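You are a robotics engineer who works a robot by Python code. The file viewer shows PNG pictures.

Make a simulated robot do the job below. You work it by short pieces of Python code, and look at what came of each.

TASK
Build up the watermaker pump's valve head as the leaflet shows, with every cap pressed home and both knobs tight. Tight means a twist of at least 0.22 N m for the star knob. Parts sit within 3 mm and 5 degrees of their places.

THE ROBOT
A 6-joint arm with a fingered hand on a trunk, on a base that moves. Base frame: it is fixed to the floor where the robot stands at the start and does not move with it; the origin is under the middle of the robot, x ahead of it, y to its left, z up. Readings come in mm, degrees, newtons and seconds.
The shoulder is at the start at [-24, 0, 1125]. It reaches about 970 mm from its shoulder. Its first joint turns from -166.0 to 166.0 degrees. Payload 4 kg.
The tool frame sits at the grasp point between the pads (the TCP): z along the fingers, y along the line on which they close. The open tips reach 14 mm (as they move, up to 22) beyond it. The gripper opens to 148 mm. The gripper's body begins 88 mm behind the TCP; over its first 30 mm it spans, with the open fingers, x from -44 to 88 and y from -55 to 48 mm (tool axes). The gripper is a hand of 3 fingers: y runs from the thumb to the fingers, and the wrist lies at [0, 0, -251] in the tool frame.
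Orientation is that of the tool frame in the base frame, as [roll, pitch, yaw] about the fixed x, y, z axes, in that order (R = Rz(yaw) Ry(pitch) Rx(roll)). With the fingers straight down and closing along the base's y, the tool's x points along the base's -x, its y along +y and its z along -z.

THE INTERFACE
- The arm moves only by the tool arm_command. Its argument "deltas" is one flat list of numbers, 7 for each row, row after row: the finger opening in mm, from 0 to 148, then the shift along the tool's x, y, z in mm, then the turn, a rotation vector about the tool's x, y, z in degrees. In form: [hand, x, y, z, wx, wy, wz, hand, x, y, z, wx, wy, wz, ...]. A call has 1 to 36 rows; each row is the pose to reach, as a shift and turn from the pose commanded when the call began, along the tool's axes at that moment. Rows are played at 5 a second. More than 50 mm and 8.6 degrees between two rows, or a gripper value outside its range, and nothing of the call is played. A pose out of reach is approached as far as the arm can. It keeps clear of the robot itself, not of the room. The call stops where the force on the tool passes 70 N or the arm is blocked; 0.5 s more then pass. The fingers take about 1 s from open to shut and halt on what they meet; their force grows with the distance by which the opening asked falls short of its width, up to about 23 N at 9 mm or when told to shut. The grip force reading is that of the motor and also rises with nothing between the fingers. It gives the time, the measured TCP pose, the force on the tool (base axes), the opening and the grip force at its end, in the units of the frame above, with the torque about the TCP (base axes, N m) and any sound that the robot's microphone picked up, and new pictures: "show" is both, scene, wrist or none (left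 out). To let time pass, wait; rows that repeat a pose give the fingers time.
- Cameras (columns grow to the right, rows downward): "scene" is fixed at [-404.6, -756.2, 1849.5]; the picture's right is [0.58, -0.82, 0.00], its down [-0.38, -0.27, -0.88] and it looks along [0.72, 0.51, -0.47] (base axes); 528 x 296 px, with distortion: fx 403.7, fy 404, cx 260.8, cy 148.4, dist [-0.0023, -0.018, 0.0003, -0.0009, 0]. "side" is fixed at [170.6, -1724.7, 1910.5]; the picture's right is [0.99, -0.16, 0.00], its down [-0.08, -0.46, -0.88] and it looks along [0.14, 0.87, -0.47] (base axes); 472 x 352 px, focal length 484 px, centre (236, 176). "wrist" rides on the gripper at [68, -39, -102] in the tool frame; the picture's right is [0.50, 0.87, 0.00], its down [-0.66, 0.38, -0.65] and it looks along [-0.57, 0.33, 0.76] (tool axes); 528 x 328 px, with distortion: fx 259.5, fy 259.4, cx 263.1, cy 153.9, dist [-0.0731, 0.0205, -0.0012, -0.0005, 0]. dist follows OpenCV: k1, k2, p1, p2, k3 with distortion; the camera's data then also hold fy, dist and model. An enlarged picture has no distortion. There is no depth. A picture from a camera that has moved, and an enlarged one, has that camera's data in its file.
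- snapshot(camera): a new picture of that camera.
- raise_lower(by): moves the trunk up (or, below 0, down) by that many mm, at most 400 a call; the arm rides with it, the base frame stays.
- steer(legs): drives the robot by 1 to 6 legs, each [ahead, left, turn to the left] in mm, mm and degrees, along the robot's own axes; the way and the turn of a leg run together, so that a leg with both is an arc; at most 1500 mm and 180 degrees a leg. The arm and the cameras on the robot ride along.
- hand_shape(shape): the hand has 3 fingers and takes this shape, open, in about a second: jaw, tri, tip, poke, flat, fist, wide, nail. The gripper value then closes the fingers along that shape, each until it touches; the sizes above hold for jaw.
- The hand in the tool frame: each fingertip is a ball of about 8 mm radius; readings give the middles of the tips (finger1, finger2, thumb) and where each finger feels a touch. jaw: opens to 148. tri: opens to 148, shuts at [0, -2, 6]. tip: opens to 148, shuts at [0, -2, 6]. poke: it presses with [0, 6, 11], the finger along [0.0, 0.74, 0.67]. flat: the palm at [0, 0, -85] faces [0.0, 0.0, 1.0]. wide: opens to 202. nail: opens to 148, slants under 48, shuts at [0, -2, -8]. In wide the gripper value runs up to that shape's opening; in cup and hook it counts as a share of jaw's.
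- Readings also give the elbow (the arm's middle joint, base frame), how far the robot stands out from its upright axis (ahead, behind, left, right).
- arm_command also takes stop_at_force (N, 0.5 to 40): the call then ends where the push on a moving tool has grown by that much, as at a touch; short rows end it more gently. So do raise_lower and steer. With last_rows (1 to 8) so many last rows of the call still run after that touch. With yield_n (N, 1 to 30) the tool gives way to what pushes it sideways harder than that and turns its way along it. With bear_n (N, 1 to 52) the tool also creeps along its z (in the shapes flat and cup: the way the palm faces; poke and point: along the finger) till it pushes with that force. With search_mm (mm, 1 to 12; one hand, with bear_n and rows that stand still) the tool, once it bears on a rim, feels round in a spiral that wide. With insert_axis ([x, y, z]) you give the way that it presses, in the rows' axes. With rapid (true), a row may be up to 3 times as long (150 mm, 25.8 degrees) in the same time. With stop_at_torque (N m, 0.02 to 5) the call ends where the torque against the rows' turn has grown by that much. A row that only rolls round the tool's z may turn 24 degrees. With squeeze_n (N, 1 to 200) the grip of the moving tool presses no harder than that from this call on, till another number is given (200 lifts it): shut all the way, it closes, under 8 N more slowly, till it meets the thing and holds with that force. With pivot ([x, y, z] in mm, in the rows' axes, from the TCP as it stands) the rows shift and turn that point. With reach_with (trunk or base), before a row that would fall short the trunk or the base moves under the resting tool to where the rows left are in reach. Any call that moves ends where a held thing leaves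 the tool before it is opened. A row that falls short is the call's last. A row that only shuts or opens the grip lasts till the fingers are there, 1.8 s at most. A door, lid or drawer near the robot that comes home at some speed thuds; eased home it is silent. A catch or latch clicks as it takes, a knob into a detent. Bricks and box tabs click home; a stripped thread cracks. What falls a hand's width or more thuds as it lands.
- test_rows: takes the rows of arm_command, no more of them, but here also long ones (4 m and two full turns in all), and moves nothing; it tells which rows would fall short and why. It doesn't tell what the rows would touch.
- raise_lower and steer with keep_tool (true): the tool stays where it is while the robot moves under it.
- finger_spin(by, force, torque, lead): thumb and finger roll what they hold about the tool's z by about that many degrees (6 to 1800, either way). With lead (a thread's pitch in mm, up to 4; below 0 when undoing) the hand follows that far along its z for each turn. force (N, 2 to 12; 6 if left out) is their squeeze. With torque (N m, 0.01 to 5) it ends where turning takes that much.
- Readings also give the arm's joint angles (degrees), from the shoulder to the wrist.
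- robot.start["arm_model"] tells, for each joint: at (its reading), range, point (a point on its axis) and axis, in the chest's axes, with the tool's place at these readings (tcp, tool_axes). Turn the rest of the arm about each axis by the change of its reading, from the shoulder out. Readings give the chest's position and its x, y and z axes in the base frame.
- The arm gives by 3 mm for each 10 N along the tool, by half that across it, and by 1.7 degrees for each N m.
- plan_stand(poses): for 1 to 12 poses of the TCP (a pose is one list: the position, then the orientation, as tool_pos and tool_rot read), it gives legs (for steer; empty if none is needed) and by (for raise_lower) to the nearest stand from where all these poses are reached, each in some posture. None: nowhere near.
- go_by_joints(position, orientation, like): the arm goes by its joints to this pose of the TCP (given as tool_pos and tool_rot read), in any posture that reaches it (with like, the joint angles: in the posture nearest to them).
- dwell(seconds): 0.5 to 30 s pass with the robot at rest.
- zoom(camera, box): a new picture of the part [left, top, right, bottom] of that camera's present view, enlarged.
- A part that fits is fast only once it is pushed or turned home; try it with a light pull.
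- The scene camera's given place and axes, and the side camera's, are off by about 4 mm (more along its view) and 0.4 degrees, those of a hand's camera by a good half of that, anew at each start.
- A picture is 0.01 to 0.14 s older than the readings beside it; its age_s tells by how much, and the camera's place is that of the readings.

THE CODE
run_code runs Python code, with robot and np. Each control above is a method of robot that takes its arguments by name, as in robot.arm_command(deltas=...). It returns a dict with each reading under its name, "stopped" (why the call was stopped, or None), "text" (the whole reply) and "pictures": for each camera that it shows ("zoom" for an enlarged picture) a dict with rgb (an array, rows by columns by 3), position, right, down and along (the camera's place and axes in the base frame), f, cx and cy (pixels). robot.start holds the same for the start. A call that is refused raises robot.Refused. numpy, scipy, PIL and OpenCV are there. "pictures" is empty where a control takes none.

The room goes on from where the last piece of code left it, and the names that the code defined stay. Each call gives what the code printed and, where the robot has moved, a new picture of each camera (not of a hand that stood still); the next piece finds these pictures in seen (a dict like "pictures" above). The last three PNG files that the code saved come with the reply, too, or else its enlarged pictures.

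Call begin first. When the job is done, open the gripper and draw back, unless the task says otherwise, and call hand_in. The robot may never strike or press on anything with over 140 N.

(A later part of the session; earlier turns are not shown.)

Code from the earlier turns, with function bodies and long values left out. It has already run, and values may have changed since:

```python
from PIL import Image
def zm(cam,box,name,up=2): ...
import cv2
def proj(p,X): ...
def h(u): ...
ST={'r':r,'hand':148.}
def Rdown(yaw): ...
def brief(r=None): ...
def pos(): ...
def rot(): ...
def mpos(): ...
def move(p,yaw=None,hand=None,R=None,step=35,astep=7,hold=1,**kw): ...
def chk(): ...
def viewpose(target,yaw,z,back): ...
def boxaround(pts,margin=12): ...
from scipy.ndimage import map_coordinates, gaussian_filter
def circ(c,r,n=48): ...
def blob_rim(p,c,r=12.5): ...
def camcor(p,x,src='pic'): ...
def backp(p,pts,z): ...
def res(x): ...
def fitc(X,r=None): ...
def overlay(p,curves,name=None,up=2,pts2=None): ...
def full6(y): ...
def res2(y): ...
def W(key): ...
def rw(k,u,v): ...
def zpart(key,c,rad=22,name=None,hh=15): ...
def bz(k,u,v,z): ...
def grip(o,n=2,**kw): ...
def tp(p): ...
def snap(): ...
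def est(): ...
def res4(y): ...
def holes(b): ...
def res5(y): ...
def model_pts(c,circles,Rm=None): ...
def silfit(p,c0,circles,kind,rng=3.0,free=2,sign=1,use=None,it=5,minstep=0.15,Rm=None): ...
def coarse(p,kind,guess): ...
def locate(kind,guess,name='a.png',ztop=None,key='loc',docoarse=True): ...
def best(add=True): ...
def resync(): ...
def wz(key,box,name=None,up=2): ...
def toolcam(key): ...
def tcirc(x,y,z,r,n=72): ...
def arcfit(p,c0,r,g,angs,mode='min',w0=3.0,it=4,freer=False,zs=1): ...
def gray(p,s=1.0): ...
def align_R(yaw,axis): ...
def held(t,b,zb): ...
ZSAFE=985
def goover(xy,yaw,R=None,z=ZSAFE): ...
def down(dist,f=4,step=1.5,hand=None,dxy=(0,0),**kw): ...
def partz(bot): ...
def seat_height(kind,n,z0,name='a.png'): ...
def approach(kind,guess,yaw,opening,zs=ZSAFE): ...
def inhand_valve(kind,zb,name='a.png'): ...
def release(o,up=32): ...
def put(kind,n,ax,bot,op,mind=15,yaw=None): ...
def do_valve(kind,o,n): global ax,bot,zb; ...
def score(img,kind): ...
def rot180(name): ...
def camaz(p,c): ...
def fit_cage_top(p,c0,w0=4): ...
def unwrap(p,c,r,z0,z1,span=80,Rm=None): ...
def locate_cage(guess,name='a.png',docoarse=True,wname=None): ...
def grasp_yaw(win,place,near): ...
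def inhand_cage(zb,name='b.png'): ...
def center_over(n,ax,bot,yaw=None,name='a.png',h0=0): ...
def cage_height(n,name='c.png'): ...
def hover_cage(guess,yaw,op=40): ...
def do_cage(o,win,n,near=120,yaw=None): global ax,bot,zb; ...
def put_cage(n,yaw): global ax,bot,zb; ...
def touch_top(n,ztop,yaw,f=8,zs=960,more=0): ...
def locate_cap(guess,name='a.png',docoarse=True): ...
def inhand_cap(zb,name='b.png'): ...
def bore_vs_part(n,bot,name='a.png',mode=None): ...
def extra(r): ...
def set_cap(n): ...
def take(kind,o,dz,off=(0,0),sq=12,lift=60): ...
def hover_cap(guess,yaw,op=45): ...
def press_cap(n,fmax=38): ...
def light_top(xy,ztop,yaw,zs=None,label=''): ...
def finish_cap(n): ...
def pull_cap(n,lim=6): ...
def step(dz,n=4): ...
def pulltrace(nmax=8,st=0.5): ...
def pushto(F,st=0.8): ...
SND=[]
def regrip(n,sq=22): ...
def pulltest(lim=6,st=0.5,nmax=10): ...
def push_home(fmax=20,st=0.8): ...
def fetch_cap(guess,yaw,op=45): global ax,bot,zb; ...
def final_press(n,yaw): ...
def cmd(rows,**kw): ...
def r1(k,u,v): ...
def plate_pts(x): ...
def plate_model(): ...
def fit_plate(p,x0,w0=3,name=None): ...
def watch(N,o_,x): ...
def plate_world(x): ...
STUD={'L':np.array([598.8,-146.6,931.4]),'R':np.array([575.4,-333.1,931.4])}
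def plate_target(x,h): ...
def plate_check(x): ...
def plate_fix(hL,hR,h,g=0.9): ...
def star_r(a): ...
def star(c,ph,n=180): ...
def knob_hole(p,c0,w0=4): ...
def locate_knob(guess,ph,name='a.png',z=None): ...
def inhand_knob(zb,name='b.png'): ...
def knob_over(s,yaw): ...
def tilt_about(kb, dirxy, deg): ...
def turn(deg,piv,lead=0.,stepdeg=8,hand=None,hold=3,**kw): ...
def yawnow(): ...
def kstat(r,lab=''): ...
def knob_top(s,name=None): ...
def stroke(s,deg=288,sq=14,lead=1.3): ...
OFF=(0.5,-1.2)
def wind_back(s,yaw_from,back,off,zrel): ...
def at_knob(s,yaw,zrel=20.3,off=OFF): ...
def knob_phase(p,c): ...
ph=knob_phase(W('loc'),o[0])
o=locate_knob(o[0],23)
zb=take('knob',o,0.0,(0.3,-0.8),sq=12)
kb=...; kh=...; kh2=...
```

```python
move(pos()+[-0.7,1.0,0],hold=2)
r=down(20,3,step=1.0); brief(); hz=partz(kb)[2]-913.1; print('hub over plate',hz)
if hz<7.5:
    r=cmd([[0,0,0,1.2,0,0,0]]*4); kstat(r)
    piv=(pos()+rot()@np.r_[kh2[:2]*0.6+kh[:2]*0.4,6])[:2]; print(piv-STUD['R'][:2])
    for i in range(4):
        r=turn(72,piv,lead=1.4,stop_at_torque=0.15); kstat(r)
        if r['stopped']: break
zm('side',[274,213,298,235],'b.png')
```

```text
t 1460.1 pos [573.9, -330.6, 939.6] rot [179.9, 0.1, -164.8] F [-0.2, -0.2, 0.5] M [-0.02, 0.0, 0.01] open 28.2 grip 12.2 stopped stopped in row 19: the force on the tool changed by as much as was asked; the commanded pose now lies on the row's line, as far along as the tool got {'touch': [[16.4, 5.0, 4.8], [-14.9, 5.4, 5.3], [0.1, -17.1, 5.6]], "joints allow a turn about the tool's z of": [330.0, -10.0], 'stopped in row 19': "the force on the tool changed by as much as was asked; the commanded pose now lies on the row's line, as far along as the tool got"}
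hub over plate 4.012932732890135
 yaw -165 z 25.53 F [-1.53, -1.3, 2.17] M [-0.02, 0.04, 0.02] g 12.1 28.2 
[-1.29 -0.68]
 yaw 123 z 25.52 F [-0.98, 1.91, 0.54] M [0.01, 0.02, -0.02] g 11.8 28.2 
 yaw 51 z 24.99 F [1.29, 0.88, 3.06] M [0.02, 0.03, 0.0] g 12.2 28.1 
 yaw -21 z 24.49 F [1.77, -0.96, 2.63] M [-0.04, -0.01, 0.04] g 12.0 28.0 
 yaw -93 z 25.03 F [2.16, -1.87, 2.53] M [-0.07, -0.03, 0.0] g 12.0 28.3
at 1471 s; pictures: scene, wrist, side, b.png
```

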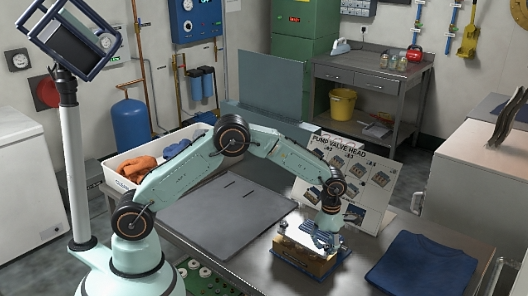

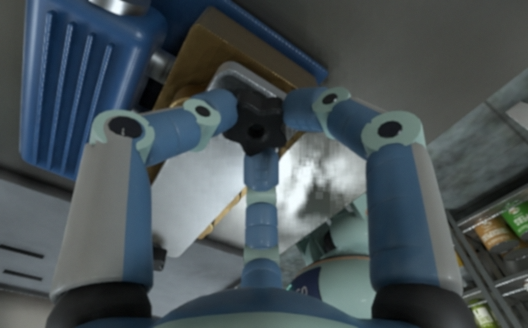

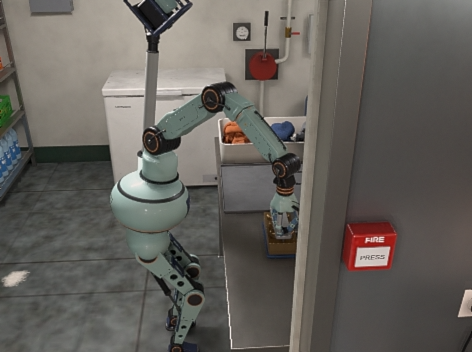

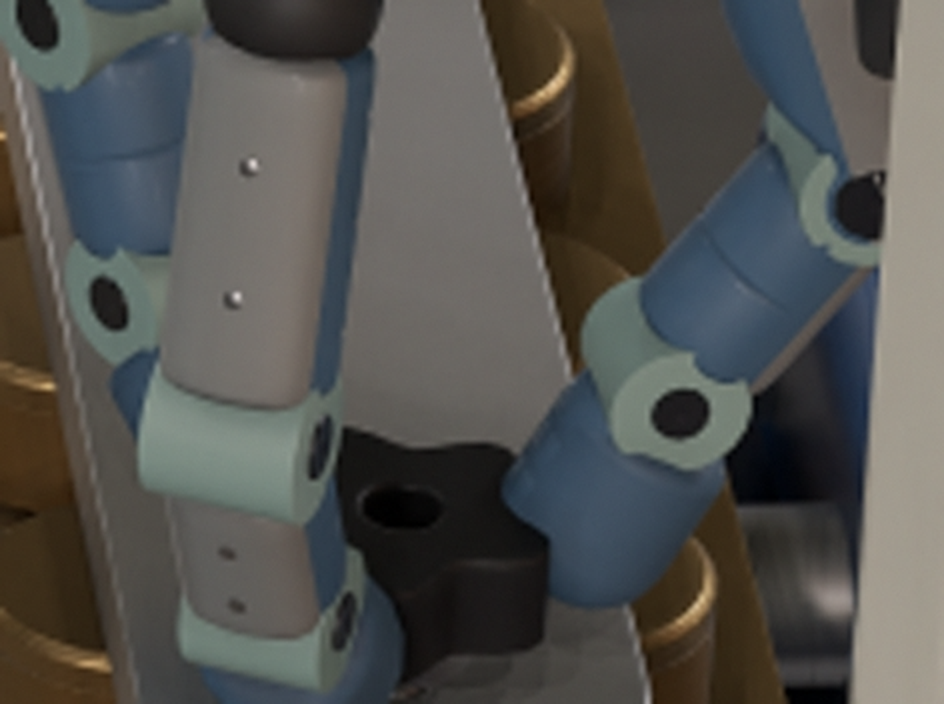

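```python
def knob_look(s,ztop,name='a.png'):
    c=np.r_[STUD[s][:2],913.1+ztop]; zpart('loc',c-[0,0,3],rad=23,hh=9); p=W('loc'); g=gray(p,0.8); az=np.radians(camaz(p,c)); bs=None
    f=lambda X:map_coordinates(g,proj(p,X)[:,::-1].T,order=1,mode='nearest')
    def sc(ph,dx,dy):
        S=star(c+[dx,dy,0],ph,90); d=S-c-[dx,dy,0]; d/=np.linalg.norm(d,axis=1)[:,None]; far=(d[:,0]*np.cos(az)+d[:,1]*np.sin(az))<0.1
        return np.mean(np.clip(f(S+0.7*d)-f(S-0.7*d),-10,25)[far])
    for ph in np.arange(0,72,3.):
        for dx in np.arange(-2,2.1,1):
            for dy in np.arange(-2,2.1,1):
                v=sc(ph,dx,dy)
                if bs is None or v>bs[0]: bs=(v,ph,dx,dy)
    from scipy.optimize import minimize
    m=minimize(lambda y:-sc(*y),np.array(bs[1:])+1e-3,method='Nelder-Mead',options=dict(initial_simplex=np.array(bs[1:])+np.vstack([np.zeros(3),np.diag([2,.5,.5])]))).x
    if name: overlay(p,[star(c+[m[1],m[2],0],m[0])],name,up=1)
    print('phase %.1f off'%m[0],m[1:]); return m[0]
def valley_yaw(ph,near):
    y=ph+36-90; return y+72*round((near-y)/72)
def regrip_knob(s,near,ztop,lo=-110,hi=210,sq=16):
    grip(48,n=2); resync(); at_knob(s,near,ztop+0.3)
    ph=knob_look(s,ztop); y=valley_yaw(ph,near)
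    if y>hi: y-=72
    if y<lo: y+=72
    at_knob(s,y,ztop+0.3)
    r=grip(0,n=3,squeeze_n=sq); kstat(r,'gripped'); T=best()[0]
    return y,STUD[s][:2]+(pos()-T)[:2]
TOTR=288
for k in range(3):
    y,piv=regrip_knob('R',190,24-k)
    d=min(288,y+118)
    for i in range(2):
        r=turn(d/2,piv,lead=1.25,stop_at_torque=0.12); kstat(r); TOTR+=d/2
        if r['stopped']: break
    if r['stopped']: break
print(TOTR); zm('side',[274,213,298,235],'b.png')
```

```text
phase 33.8 off [-2.27 -0.96]
gripped yaw -164 z 23.64 F [-0.44, 0.48, 0.07] M [0.0, 0.02, -0.04] g 16.0 29.7 
 yaw 52 z 23.08 F [1.14, -3.05, 0.33] M [0.04, -0.01, 0.03] g 16.2 28.6 
 yaw -92 z 24.41 F [-7.37, 5.11, 0.34] M [-0.03, 0.05, -0.02] g 16.5 29.2 
phase 40.9 off [-1.59 -0.38]
gripped yaw -156 z 22.58 F [-0.24, 0.95, 0.13] M [0.02, 0.0, 0.01] g 16.5 29.3 
 yaw 59 z 22.10 F [1.38, 1.78, -0.01] M [0.04, 0.04, 0.03] g 16.0 29.0 
 yaw -84 z 21.88 F [-5.4, 3.23, -0.04] M [0.02, 0.01, 0.03] g 15.8 29.0 
phase 40.7 off [-1.51 -0.95]
gripped yaw -158 z 21.91 F [-0.02, -0.23, 0.25] M [0.02, 0.02, -0.05] g 11.4 28.5 
 yaw 59 z 21.97 F [-0.61, -1.16, 0.05] M [0.02, 0.0, 0.0] g 11.5 28.4 
 yaw -86 z 21.13 F [-4.08, 0.52, 0.25] M [0.03, 0.02, 0.05] g 16.0 28.9 
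1152.0
at 1542 s; pictures: scene, wrist, side, a.png, b.png
```

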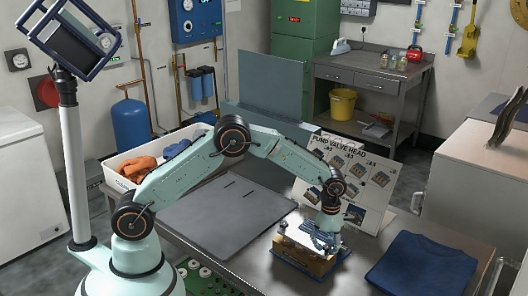

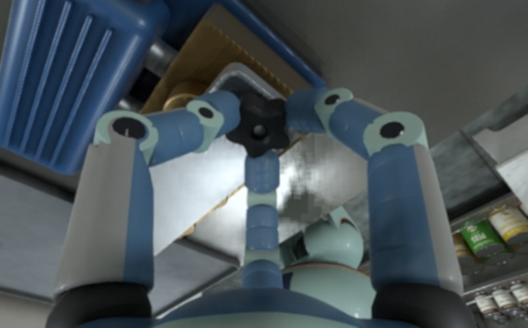

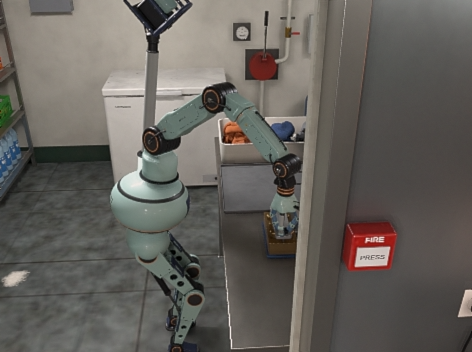

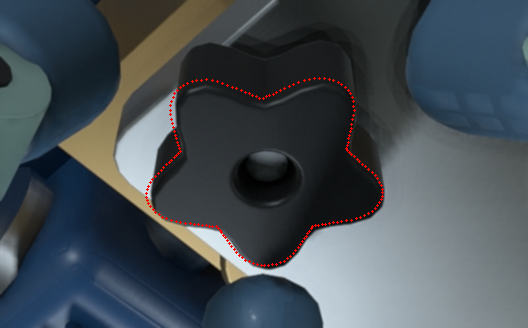

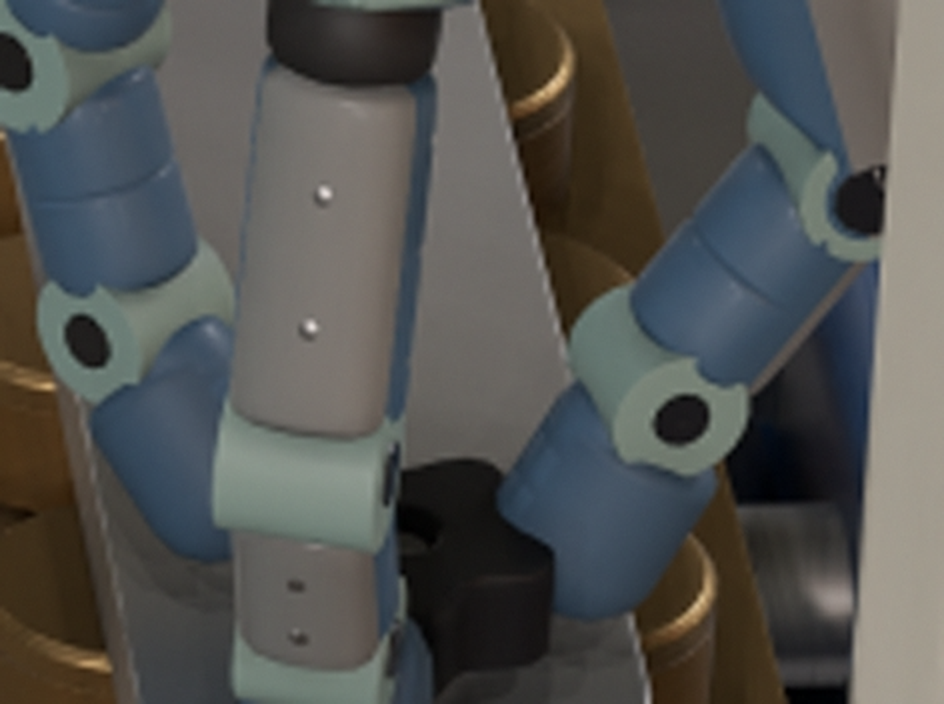

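```python
grip(48,n=2); resync(); move(pos()+[0,0,70],step=15); move([*pos()[:2],1040],0); move([600,-250,1060],100)
def two(cam,names=('a.png',)):
    ims=[]
    for s in 'LR':
        p=robot.snapshot(camera=cam)['pictures'][cam]; uv=proj(p,STUD[s]+np.array([-8.5,-10.5,7.3-8]))[0]
        z=robot.zoom(camera=cam,box=[int(uv[0]-9),int(uv[1]-8),int(uv[0]+9),int(uv[1]+8)])['pictures']['zoom']['rgb']; hh,ww=z.shape[:2]
        ims.append(cv2.resize(z[hh//2-90:hh//2+90,ww//2-100:ww//2+100].astype(np.uint8),None,fx=2.6,fy=2.6,interpolation=cv2.INTER_CUBIC))
    return np.hstack(ims)
Image.fromarray(np.vstack([two('side'),two('scene')])).save('a.png')
zm('scene',[275,215,335,262],'b.png')
```

```text
at 1553 s; pictures: scene, wrist, side, a.png, b.png
```

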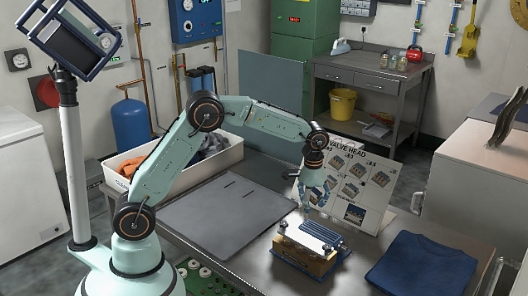

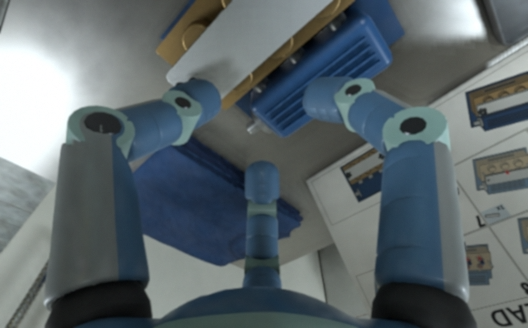

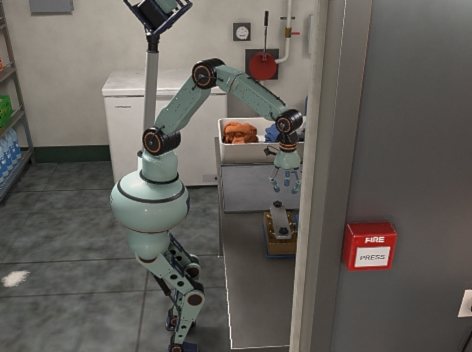

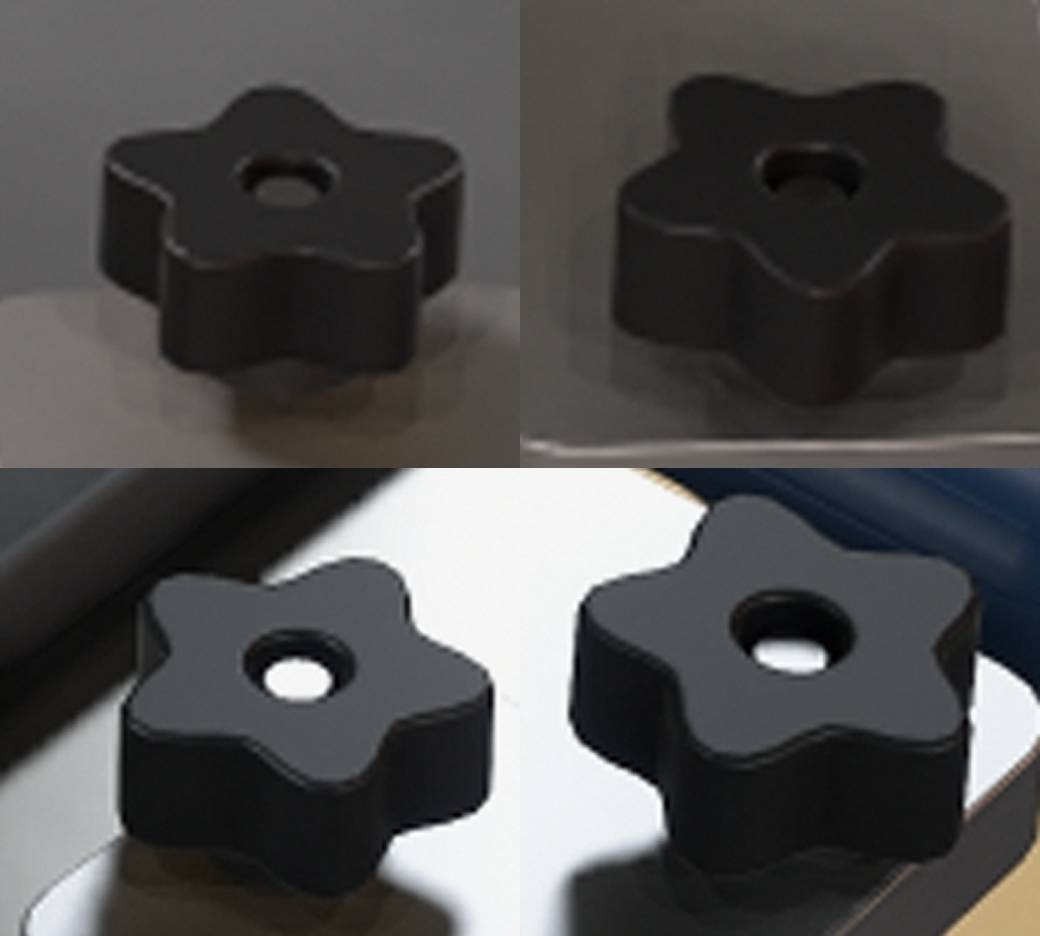

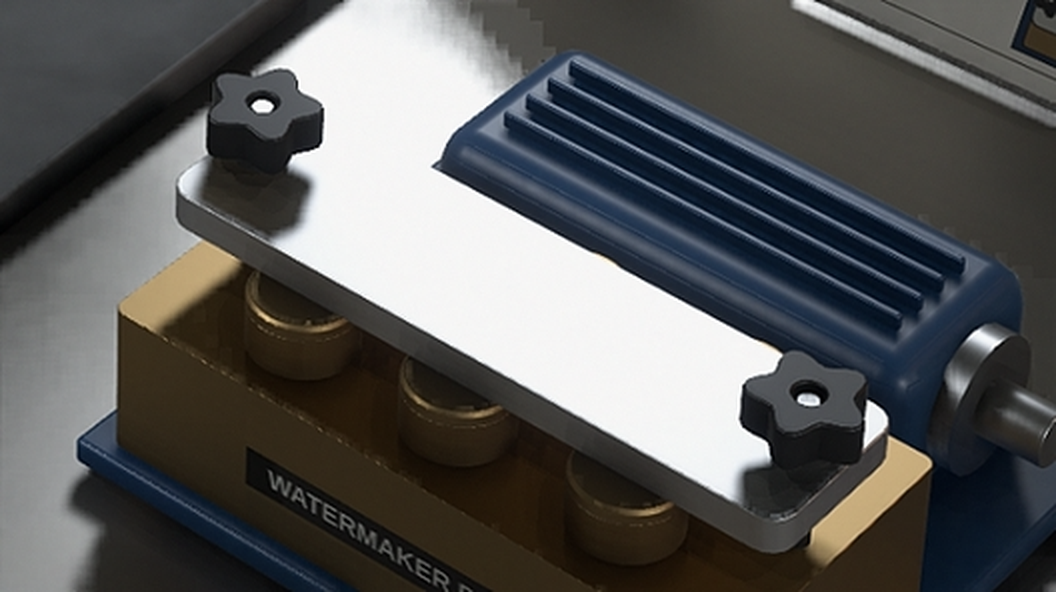

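```python
print(pos(),yawnow(),TOTR,SND[-6:])
```

```text
[ 600. -250. 1060.] 100.00000000000004 1152.0 [(890.8, 'snap'), (924.7, 'snap'), (960.5, 'snap'), (997.8, 'snap'), (1395.4, 'pop, pop'), (1403.5, 'snap, snap')]
at 1553 s; pictures: none, as the robot has not moved
```

```python
y,piv=regrip_knob('R',170,21.0,sq=16)
print(y,piv)
r=grip(0,n=3); kstat(r,'start')
for i in range(3):
    r=turn(72,piv,lead=1.25,stepdeg=8,stop_at_torque=0.15); TOTR+=72; kstat(r,'R %d'%TOTR)
    if r['stopped'] or r['moment'][2]>0.13: break
```

```text
phase 41.0 off [-1.42  0.38]
gripped yaw -157 z 21.21 F [-0.54, -0.22, 0.16] M [0.02, 0.04, 0.0] g 11.0 26.9 
202.99999073435285 [ 575.61 -331.69]
start yaw -157 z 21.23 F [-1.17, 0.45, 0.22] M [0.01, 0.04, 0.0] g 10.9 26.9 
R 1224 yaw 131 z 20.49 F [0.54, -0.4, -0.06] M [-0.02, 0.05, 0.03] g 11.1 27.4 
R 1296 yaw 59 z 20.13 F [0.68, -2.45, 0.27] M [0.05, 0.0, 0.05] g 15.8 27.6 
R 1368 yaw -13 z 19.95 F [-1.63, -3.54, 0.05] M [-0.04, -0.01, 0.03] g 15.6 27.4
at 1573 s; pictures: scene, wrist, side, a.png
```

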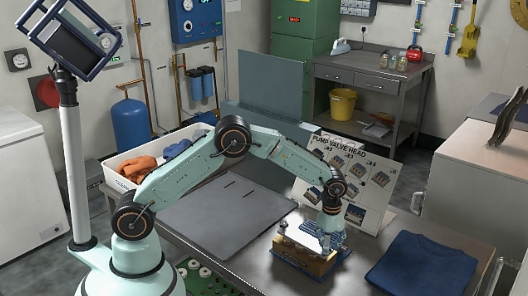

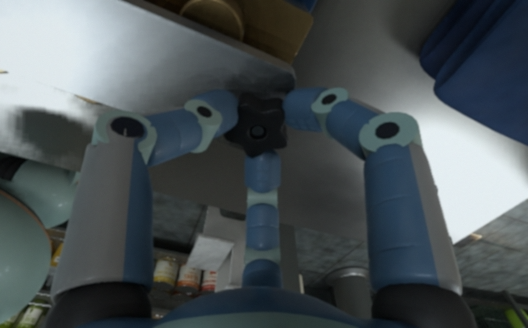

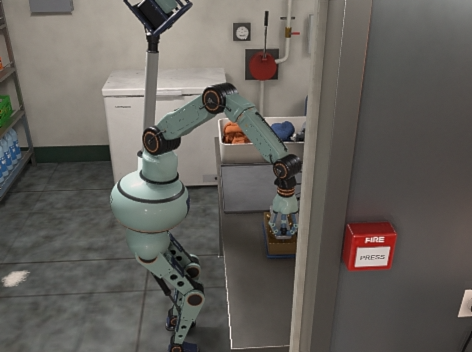

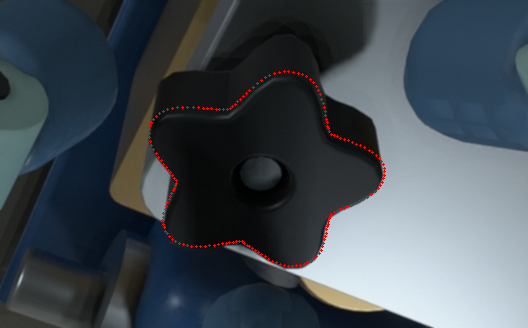

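```python
for i in range(6):
    if yawnow()-16<-116: break
    r=turn(16,piv,lead=1.25,stepdeg=4,stop_at_torque=0.15); TOTR+=16; kstat(r,'R %d'%TOTR)
    if r['stopped'] or r['moment'][2]>0.12: break
```

```text
R 1384 yaw -29 z 20.59 F [-2.23, -1.46, 0.12] M [0.02, -0.04, 0.04] g 16.5 27.4 
R 1400 yaw -45 z 20.76 F [-2.87, -1.06, 0.05] M [-0.04, 0.01, 0.03] g 16.1 27.4 
R 1416 yaw -61 z 20.32 F [-2.58, -1.4, -0.23] M [-0.02, -0.02, 0.08] g 15.7 27.4 
R 1432 yaw -77 z 19.98 F [-2.59, -0.15, -0.08] M [-0.01, 0.0, 0.02] g 16.0 27.4 
R 1448 yaw -93 z 19.81 F [-4.04, 1.06, 0.01] M [0.0, -0.03, 0.1] g 15.8 27.3 
R 1464 yaw -109 z 20.02 F [-3.21, 1.14, 0.23] M [0.0, 0.04, 0.09] g 15.9 27.7
at 1582 s; pictures: scene, wrist, side
```

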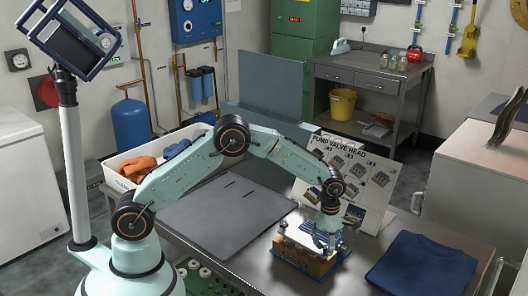

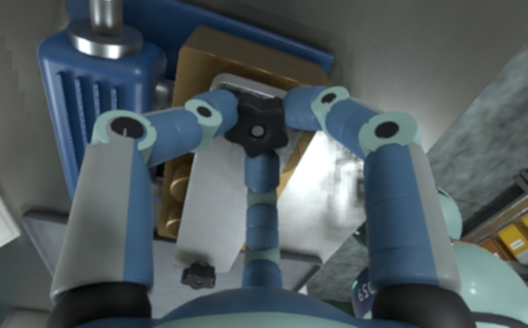

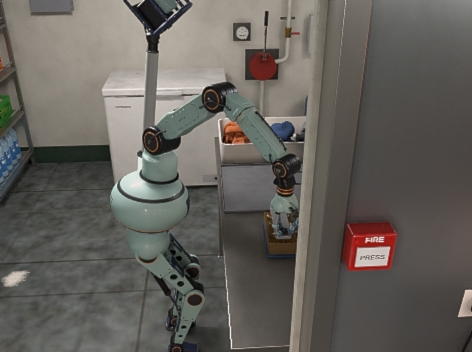

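```python
grip(48,n=2); resync(); move(pos()+[0,0,35])
print(pos(),yawnow())
move(pos(),-10,hold=0); move(pos(),90,hold=0)
y,piv=regrip_knob('L',150,20.2,sq=16)
print(y,piv)
r=grip(0,n=3); kstat(r,'start')
TOTL=0
for i in range(8):
    r=turn(16,piv,lead=1.25,stepdeg=4,stop_at_torque=0.15); TOTL+=16; kstat(r,'L %d'%TOTL)
    if r['stopped'] or r['moment'][2]>0.12: break
```

```text
[ 573.63 -332.49  968.49] -108.58287429784299
phase 8.9 off [-2.14  1.01]
gripped yaw 171 z 19.37 F [-0.7, 0.56, 0.19] M [0.01, 0.01, -0.01] g 15.7 28.2 
170.86421141874408 [ 598.94 -147.3 ]
start yaw 171 z 19.10 F [-3.37, 1.5, -0.1] M [0.01, 0.06, -0.05] g 16.2 28.2 
L 16 yaw 155 z 19.39 F [-0.8, 1.14, -0.22] M [-0.01, -0.02, 0.05] g 16.4 27.9 
L 32 yaw 139 z 19.26 F [-1.01, 2.03, -0.17] M [-0.02, 0.02, 0.02] g 15.8 27.2 
L 48 yaw 123 z 19.30 F [-0.36, 4.4, -0.11] M [0.04, 0.03, 0.08] g 15.7 27.2 
L 64 yaw 107 z 19.12 F [-0.23, 4.53, 0.07] M [0.03, 0.01, 0.09] g 16.0 28.5 
L 80 yaw 91 z 19.27 F [0.16, 2.63, 0.22] M [0.06, 0.04, 0.11] g 16.0 28.5 
L 96 yaw 75 z 19.35 F [-0.18, 0.25, -0.06] M [0.03, 0.01, 0.13] g 15.5 28.7
at 1612 s; pictures: scene, wrist, side, a.png
```

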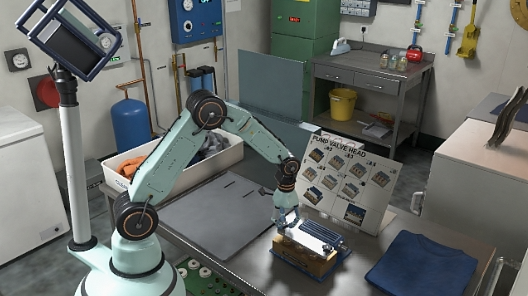

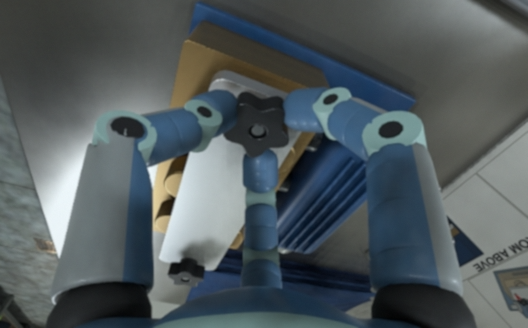

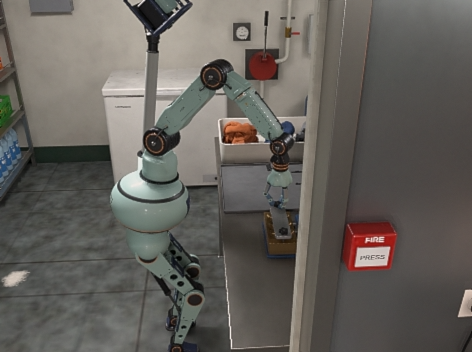

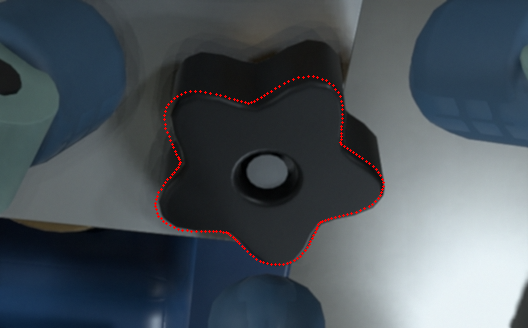

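```python
for i in range(4):
    r=turn(12,piv,lead=1.25,stepdeg=4,stop_at_torque=0.15,hold=4); TOTL+=12; kstat(r,'L %d'%TOTL)
    if r['stopped'] or r['moment'][2]>0.17: break
print(SND[-3:])
```

```text
HEARD pop t 1613.0 F [-1.2, 0.0, -0.3]
L 108 yaw 63 z 18.92 F [-0.91, -0.13, -0.17] M [0.05, -0.03, 0.13] g 16.1 28.0 
L 120 yaw 51 z 18.70 F [0.15, -1.5, -0.12] M [0.07, -0.03, 0.14] g 15.9 28.0 
L 132 yaw 39 z 19.05 F [-0.93, -0.98, 0.26] M [0.04, -0.04, 0.13] g 15.9 27.8 
L 144 yaw 27 z 19.27 F [-2.02, -4.22, 0.2] M [0.01, 0.02, 0.21] g 15.5 27.5 
[(1395.4, 'pop, pop'), (1403.5, 'snap, snap'), (1613.0, 'pop')]
at 1618 s; pictures: scene, wrist, side
```

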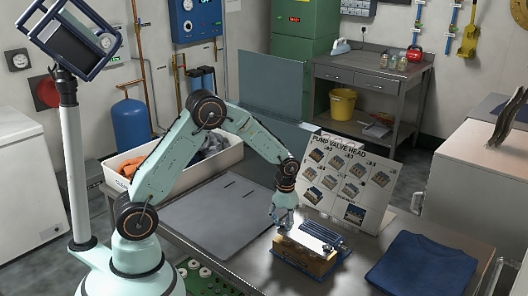

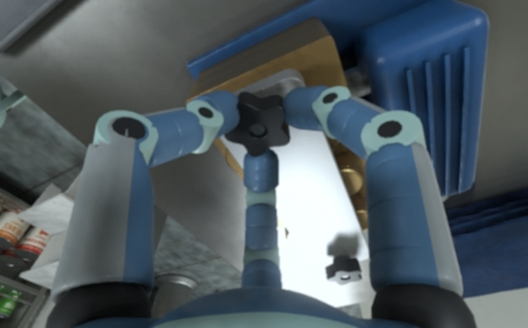

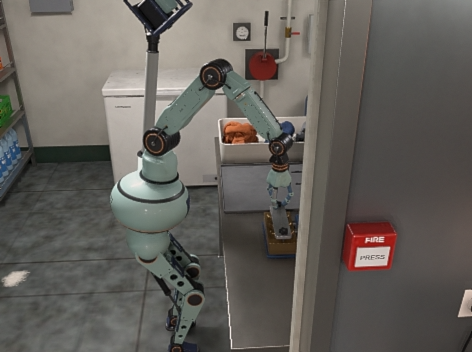

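```python
r=grip(48,n=3); resync(); move(pos()+[0,0,60])
move([600,-250,1060],100,hold=3)
print(SND[-3:])
zm('scene',[275,215,335,262],'a.png'); zm('side',[268,200,302,238],'b.png')
```

```text
HEARD snap t 1620.3 F [-0.6, -0.8, 1.2]
[(1403.5, 'snap, snap'), (1613.0, 'pop'), (1620.3, 'snap')]
at 1625 s; pictures: scene, wrist, side, a.png, b.png
```

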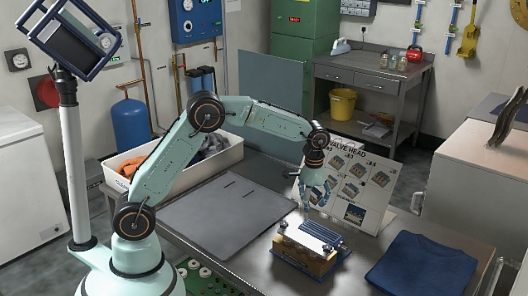

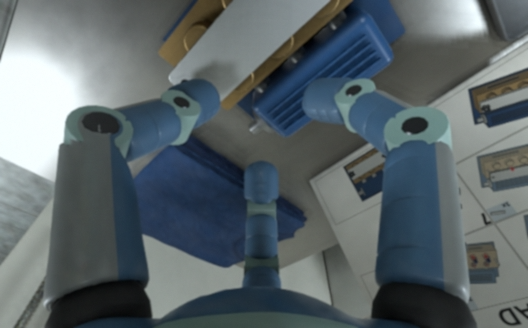

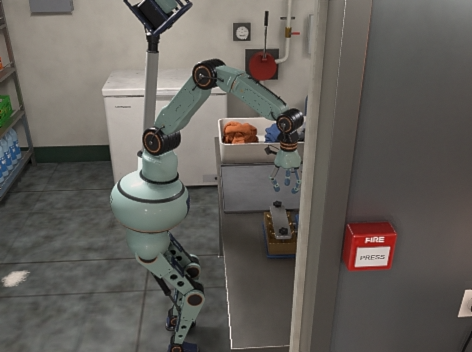

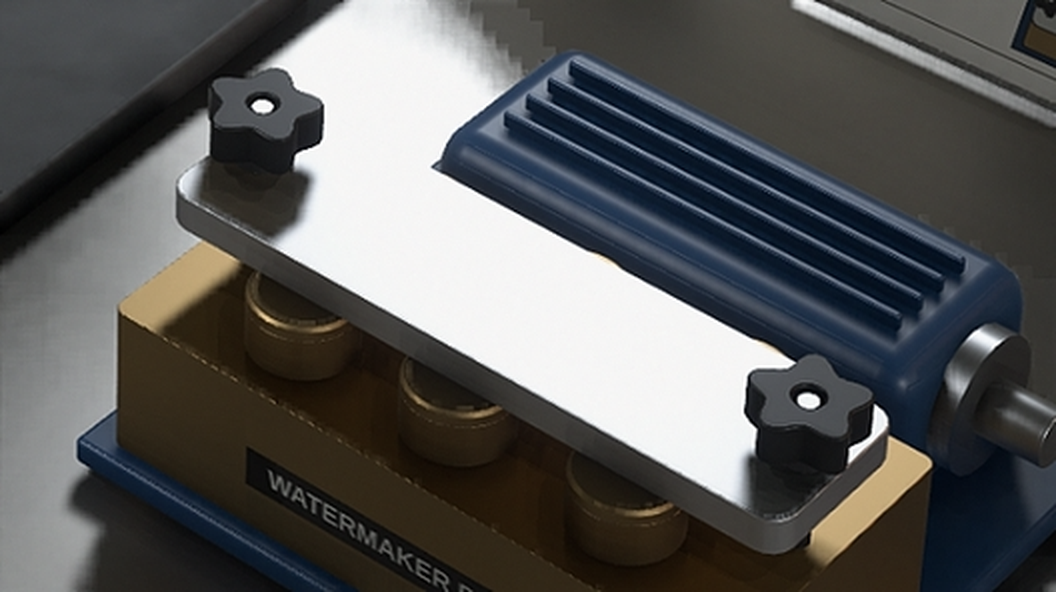

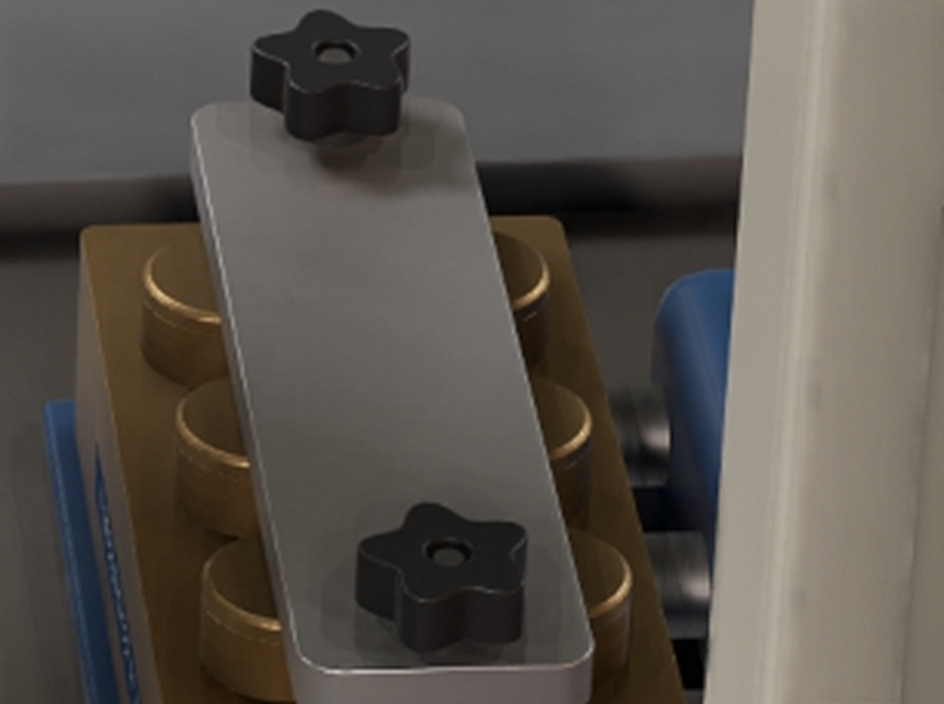

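```python
y,piv=regrip_knob('R',170,20.0,sq=23)
print(y,piv)
r=grip(0,n=4); kstat(r,'start')
for i in range(10):
    r=turn(12,piv,lead=1.25,stepdeg=4,stop_at_torque=0.25,hold=4); TOTR+=12; kstat(r,'R %d'%TOTR)
    if r['stopped'] or r['moment'][2]>0.2: break
print(SND[-3:])
```

```text
phase 19.5 off [-2.43  0.53]
gripped yaw -178 z 18.93 F [-0.27, 0.38, 0.44] M [0.01, -0.02, -0.08] g 23.1 29.4 
181.46146218781843 [ 575.63 -333.72]
start yaw -178 z 18.94 F [-1.2, 1.65, -0.04] M [0.03, -0.02, -0.06] g 22.8 29.4 
R 1476 yaw 170 z 18.88 F [1.44, 2.03, 0.12] M [0.04, 0.0, 0.14] g 23.1 28.1 
R 1488 yaw 158 z 19.39 F [0.91, 4.31, 0.08] M [0.02, -0.07, 0.09] g 22.8 27.9 
R 1500 yaw 146 z 19.50 F [4.84, 2.57, 0.02] M [0.06, 0.0, 0.14] g 23.3 27.9 
R 1512 yaw 134 z 19.45 F [8.24, 0.9, 0.07] M [0.02, -0.02, 0.17] g 22.8 28.5 
   HEARD pop, pop t 1644.5 F [5.8, -0.7, -0.5]
R 1524 yaw 122 z 19.74 F [7.0, -1.58, -0.07] M [0.06, -0.02, 0.1] g 23.0 28.6 
R 1536 yaw 110 z 19.67 F [6.83, -2.27, 0.21] M [0.06, -0.02, 0.1] g 22.9 28.6 
R 1548 yaw 98 z 19.15 F [6.22, -5.74, 0.08] M [0.05, -0.07, 0.12] g 22.7 28.4 
R 1560 yaw 86 z 18.99 F [3.08, -9.31, -0.17] M [0.01, -0.07, 0.23] g 23.5 28.5 
[(1613.0, 'pop'), (1620.3, 'snap'), (1644.5, 'pop, pop')]
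at 1649 s; pictures: scene, wrist, side, a.png
```

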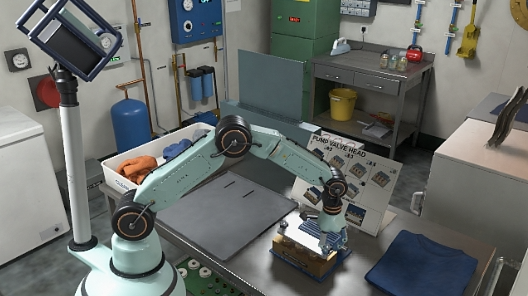

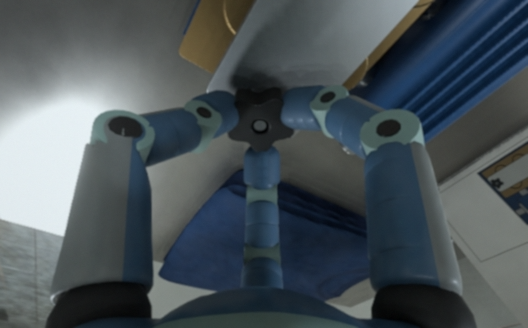

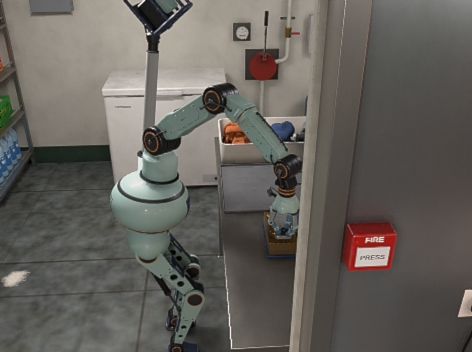

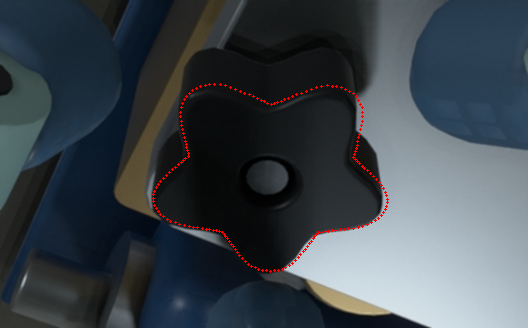

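```python
r=robot.dwell(seconds=3); print(r['text'])
r=grip(48,n=3); resync(); print(r['text'])
r=move(pos()+[0,0,60])
print(SND[-4:])
zm('scene',[275,215,335,262],'a.png'); zm('side',[268,200,302,238],'b.png')
```

```text
time_s: 1652.0
tool_pos: [577.7, -339.1, 933.1]
tool_rot: [179.6, 0.6, 85.9]
ft_force: [2.8, -6.6, 0.3]
mean force: [2.54, -9.16, 0.09]
moment: [0.04, -0.04, 0.18]
opening: 28.4
grip_force: 23.2
shape: tip
fingertips: [[18.3, 7.8, 5.2], [-14.9, 8.9, 5.4], [0.1, -21.1, 4.5]]
touch: [[15.3, 4.9, 4.6], [-10.8, 5.0, 5.1], [1.0, -16.4, 5.0]]
joint angles: [48.2, 41.6, 0.0, 78.9, 6.8, 53.8, -47.8]
elbow: [382.7, -98.6, 1353.6]
trunk travel left (down, up): [-275.0, 42.0]
robot x, y, heading: [196.0, 109.1, 0.1]
stands out: [441.0, 278.0, 352.0, 505.0]
chest position: [139.1, 107.7, 1128.6]
chest axes: [[0.9912, 0.0015, -0.1325], [-0.0014, 1.0, 0.0008], [0.1325, -0.0006, 0.9912]]
   HEARD snap, snap t 1654.2 F [-0.5, 0.6, 0.2]
time_s: 1654.2
tool_pos: [577.7, -339.5, 933.0]
tool_rot: [179.5, 0.6, 86.0]
ft_force: [-0.5, 0.6, 0.2]
mean force: [0.33, -0.06, 0.3]
moment: [-0.02, 0.01, -0.01]
opening: 47.8
grip_force: 0.0
shape: tip
fingertips: [[27.9, 15.3, 6.1], [-28.2, 16.4, 5.3], [0.2, -32.1, 6.7]]
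joint angles: [48.3, 41.8, 0.0, 78.8, 6.9, 53.8, -48.1]
elbow: [386.0, -99.4, 1353.4]
joints allow a turn about the tool's z of: [220.0, -120.0]
trunk travel left (down, up): [-275.0, 42.0]
robot x, y, heading: [196.0, 109.1, 0.1]
stands out: [440.0, 278.0, 353.0, 513.0]
chest position: [138.1, 109.2, 1130.8]
chest axes: [[0.9912, 0.0014, -0.1322], [-0.0014, 1.0, 0.0], [0.1322, 0.0002, 0.9912]]
heard: snap, snap
[(1613.0, 'pop'), (1620.3, 'snap'), (1644.5, 'pop, pop'), (1654.2, 'snap, snap')]
at 1655 s; pictures: scene, wrist, side, a.png, b.png
```

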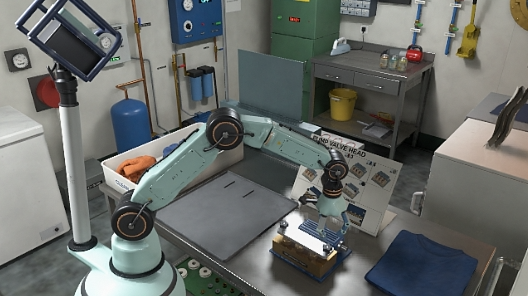

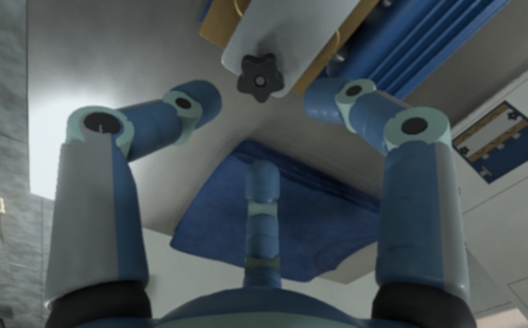

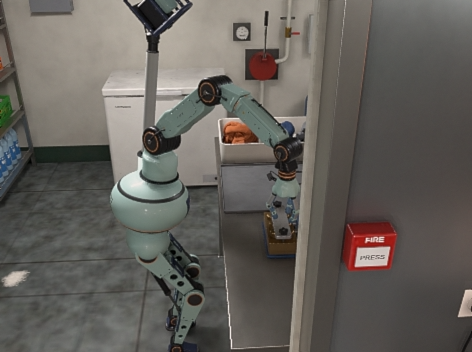

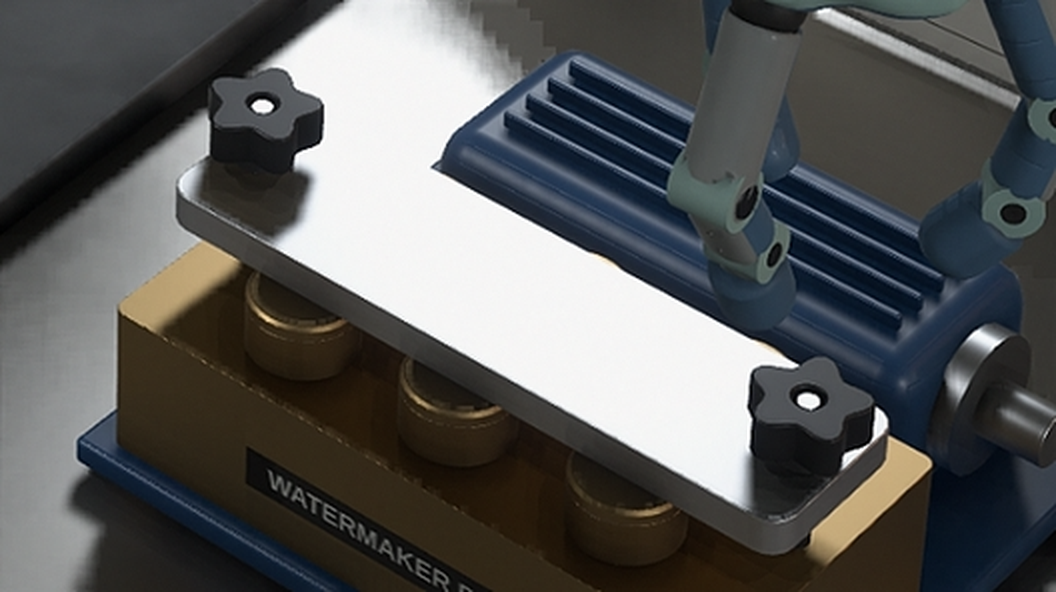

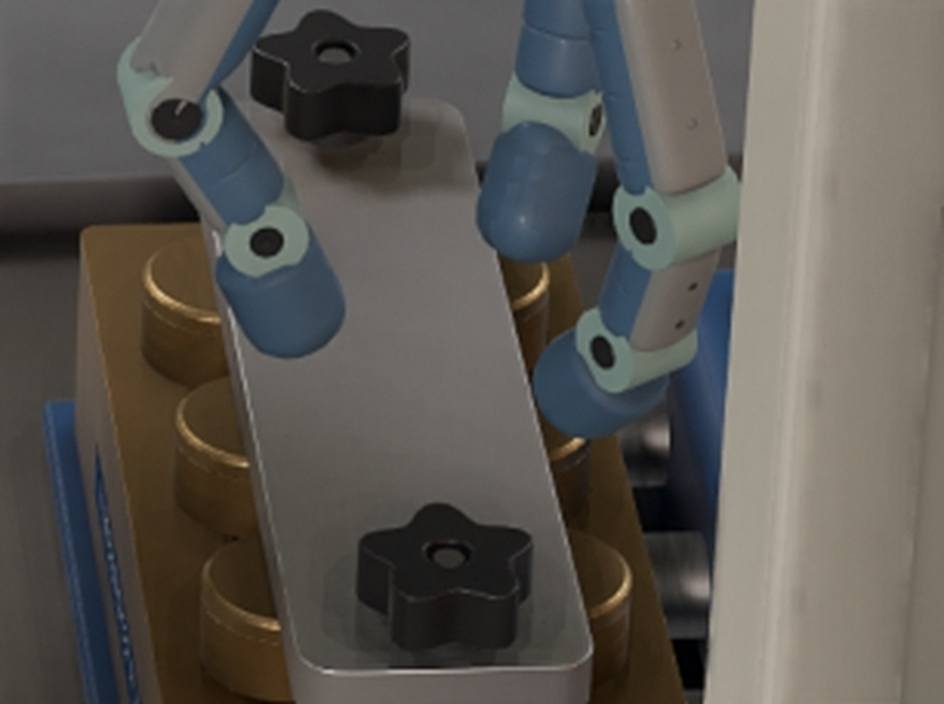

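```python
def axis_torque(r):
    F=np.array(r.get('mean force',r['ft_force'])); M=np.array(r['moment']); Rt=rot()
    tips=np.array(r['fingertips'])[:,:2]; c=tips.mean(0)
    d=Rt@np.r_[c,0]/1000.
    return M[2]-np.cross(d,F)[2]
def tighten(s,goal,step=8,nmax=20,piv=None):
    tot=0
    for i in range(nmax):
        if yawnow()-step<-116 and yawnow()>-130: print('yaw limit'); break
        r=turn(step,piv,lead=1.25,stepdeg=4,stop_at_torque=0.3,hold=4); tot+=step
        ms=[axis_torque(r)]
        F=np.array(r.get('mean force',r['ft_force']))
        for k in range(2):
            r2=grip(0,n=2); ms.append(axis_torque(r2))
        kstat(r,'%s +%d T=%.3f %s'%(s,tot,np.mean(ms),np.round(ms,2)))
        if r['stopped'] or np.mean(ms)>goal: break
        if np.linalg.norm(F[:2])>2.5:
            d=np.clip(F[:2]*0.13,-1,1); move(pos()+[*d,0],hold=0); piv=piv+d
    return piv,tot
y,piv=regrip_knob('L',170,20.0,sq=23)
r=grip(0,n=4); kstat(r,'start'); print(r['fingertips'])
piv,t=tighten('L',0.28,piv=piv,nmax=12); TOTL+=t
print(SND[-3:])
```

```text
phase 15.7 off [-3.02  0.37]
gripped yaw 178 z 19.18 F [-0.6, 0.79, 0.12] M [0.04, 0.0, -0.09] g 22.9 29.0 
start yaw 178 z 19.15 F [-1.3, 2.04, 0.02] M [0.04, -0.04, -0.07] g 22.3 29.0 
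[[18.0, 10.8, 5.7], [-17.1, 10.4, 4.5], [-0.1, -19.7, 5.7]]
L +8 T=0.162 [0.16 0.18 0.15] yaw 170 z 19.39 F [2.85, 2.57, 0.01] M [0.01, -0.02, 0.16] g 23.7 27.9 
L +16 T=0.236 [0.23 0.27 0.22] yaw 162 z 18.19 F [5.25, 4.26, -0.13] M [0.05, 0.03, 0.23] g 22.6 28.2 
L +24 T=0.207 [0.22 0.22 0.19] yaw 154 z 17.90 F [4.56, 2.48, -0.07] M [0.03, 0.01, 0.22] g 22.2 28.2 
L +32 T=0.307 [0.31 0.33 0.27] yaw 146 z 18.11 F [3.46, -1.12, -0.04] M [0.06, 0.04, 0.32] g 23.2 28.2 
[(1620.3, 'snap'), (1644.5, 'pop, pop'), (1654.2, 'snap, snap')]
at 1679 s; pictures: scene, wrist, side, a.png
```

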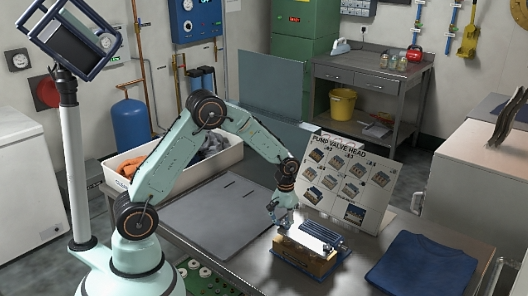

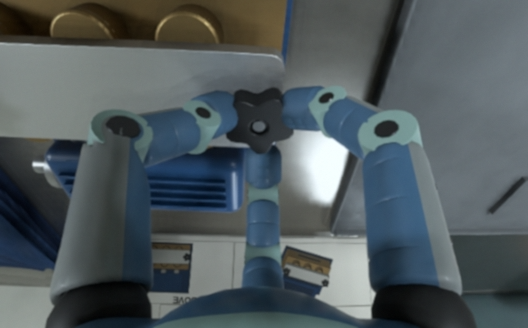

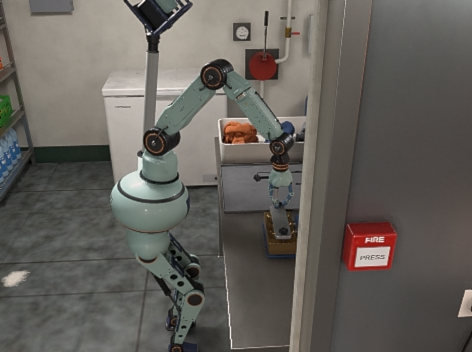

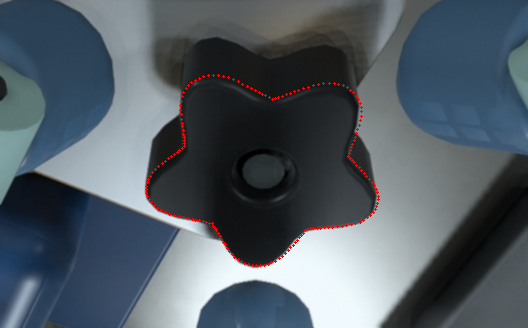

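```python
def avgT(n=6):
    v=[axis_torque(grip(ST['hand'],n=1)) for k in range(n)]; return np.round([np.mean(v),np.std(v)/np.sqrt(n)],3)
print('held',avgT())
r=grip(48,n=3); resync(); print('zero',avgT())
move(pos()+[0,0,35])
y,piv=regrip_knob('R',170,20.0,sq=23)
r=grip(0,n=4); kstat(r,'start'); print(r['fingertips'])
piv,t=tighten('R',0.29,piv=piv,nmax=12); TOTR+=t
print('held',avgT())
print(SND[-3:])
```

```text
held [0.29 0.01]
zero [0.01 0.01]
phase 11.9 off [-1.93 -1.22]
gripped yaw 174 z 19.86 F [-0.42, 0.44, 0.2] M [-0.03, 0.01, -0.02] g 19.9 27.4 
start yaw 174 z 19.80 F [-0.5, 0.8, -0.15] M [0.0, 0.0, -0.02] g 23.2 27.4 
[[16.4, 11.3, 4.7], [-15.5, 10.6, 5.6], [-0.2, -21.2, 4.2]]
R +8 T=0.189 [0.19 0.2  0.18] yaw 166 z 19.89 F [3.32, 2.15, 0.01] M [0.01, 0.03, 0.19] g 23.3 26.8 
R +16 T=0.211 [0.21 0.23 0.19] yaw 158 z 19.21 F [4.46, 2.52, -0.15] M [-0.05, 0.0, 0.21] g 22.8 26.4 
R +24 T=0.271 [0.25 0.24 0.31] yaw 150 z 18.99 F [5.05, 2.62, 0.04] M [-0.03, 0.0, 0.26] g 23.0 27.4 
R +32 T=0.296 [0.3  0.28 0.31] yaw 142 z 19.50 F [5.78, 0.18, 0.0] M [0.0, 0.02, 0.31] g 23.4 27.6 
held [0.29 0.  ]
[(1620.3, 'snap'), (1644.5, 'pop, pop'), (1654.2, 'snap, snap')]
at 1708 s; pictures: scene, wrist, side, a.png
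```

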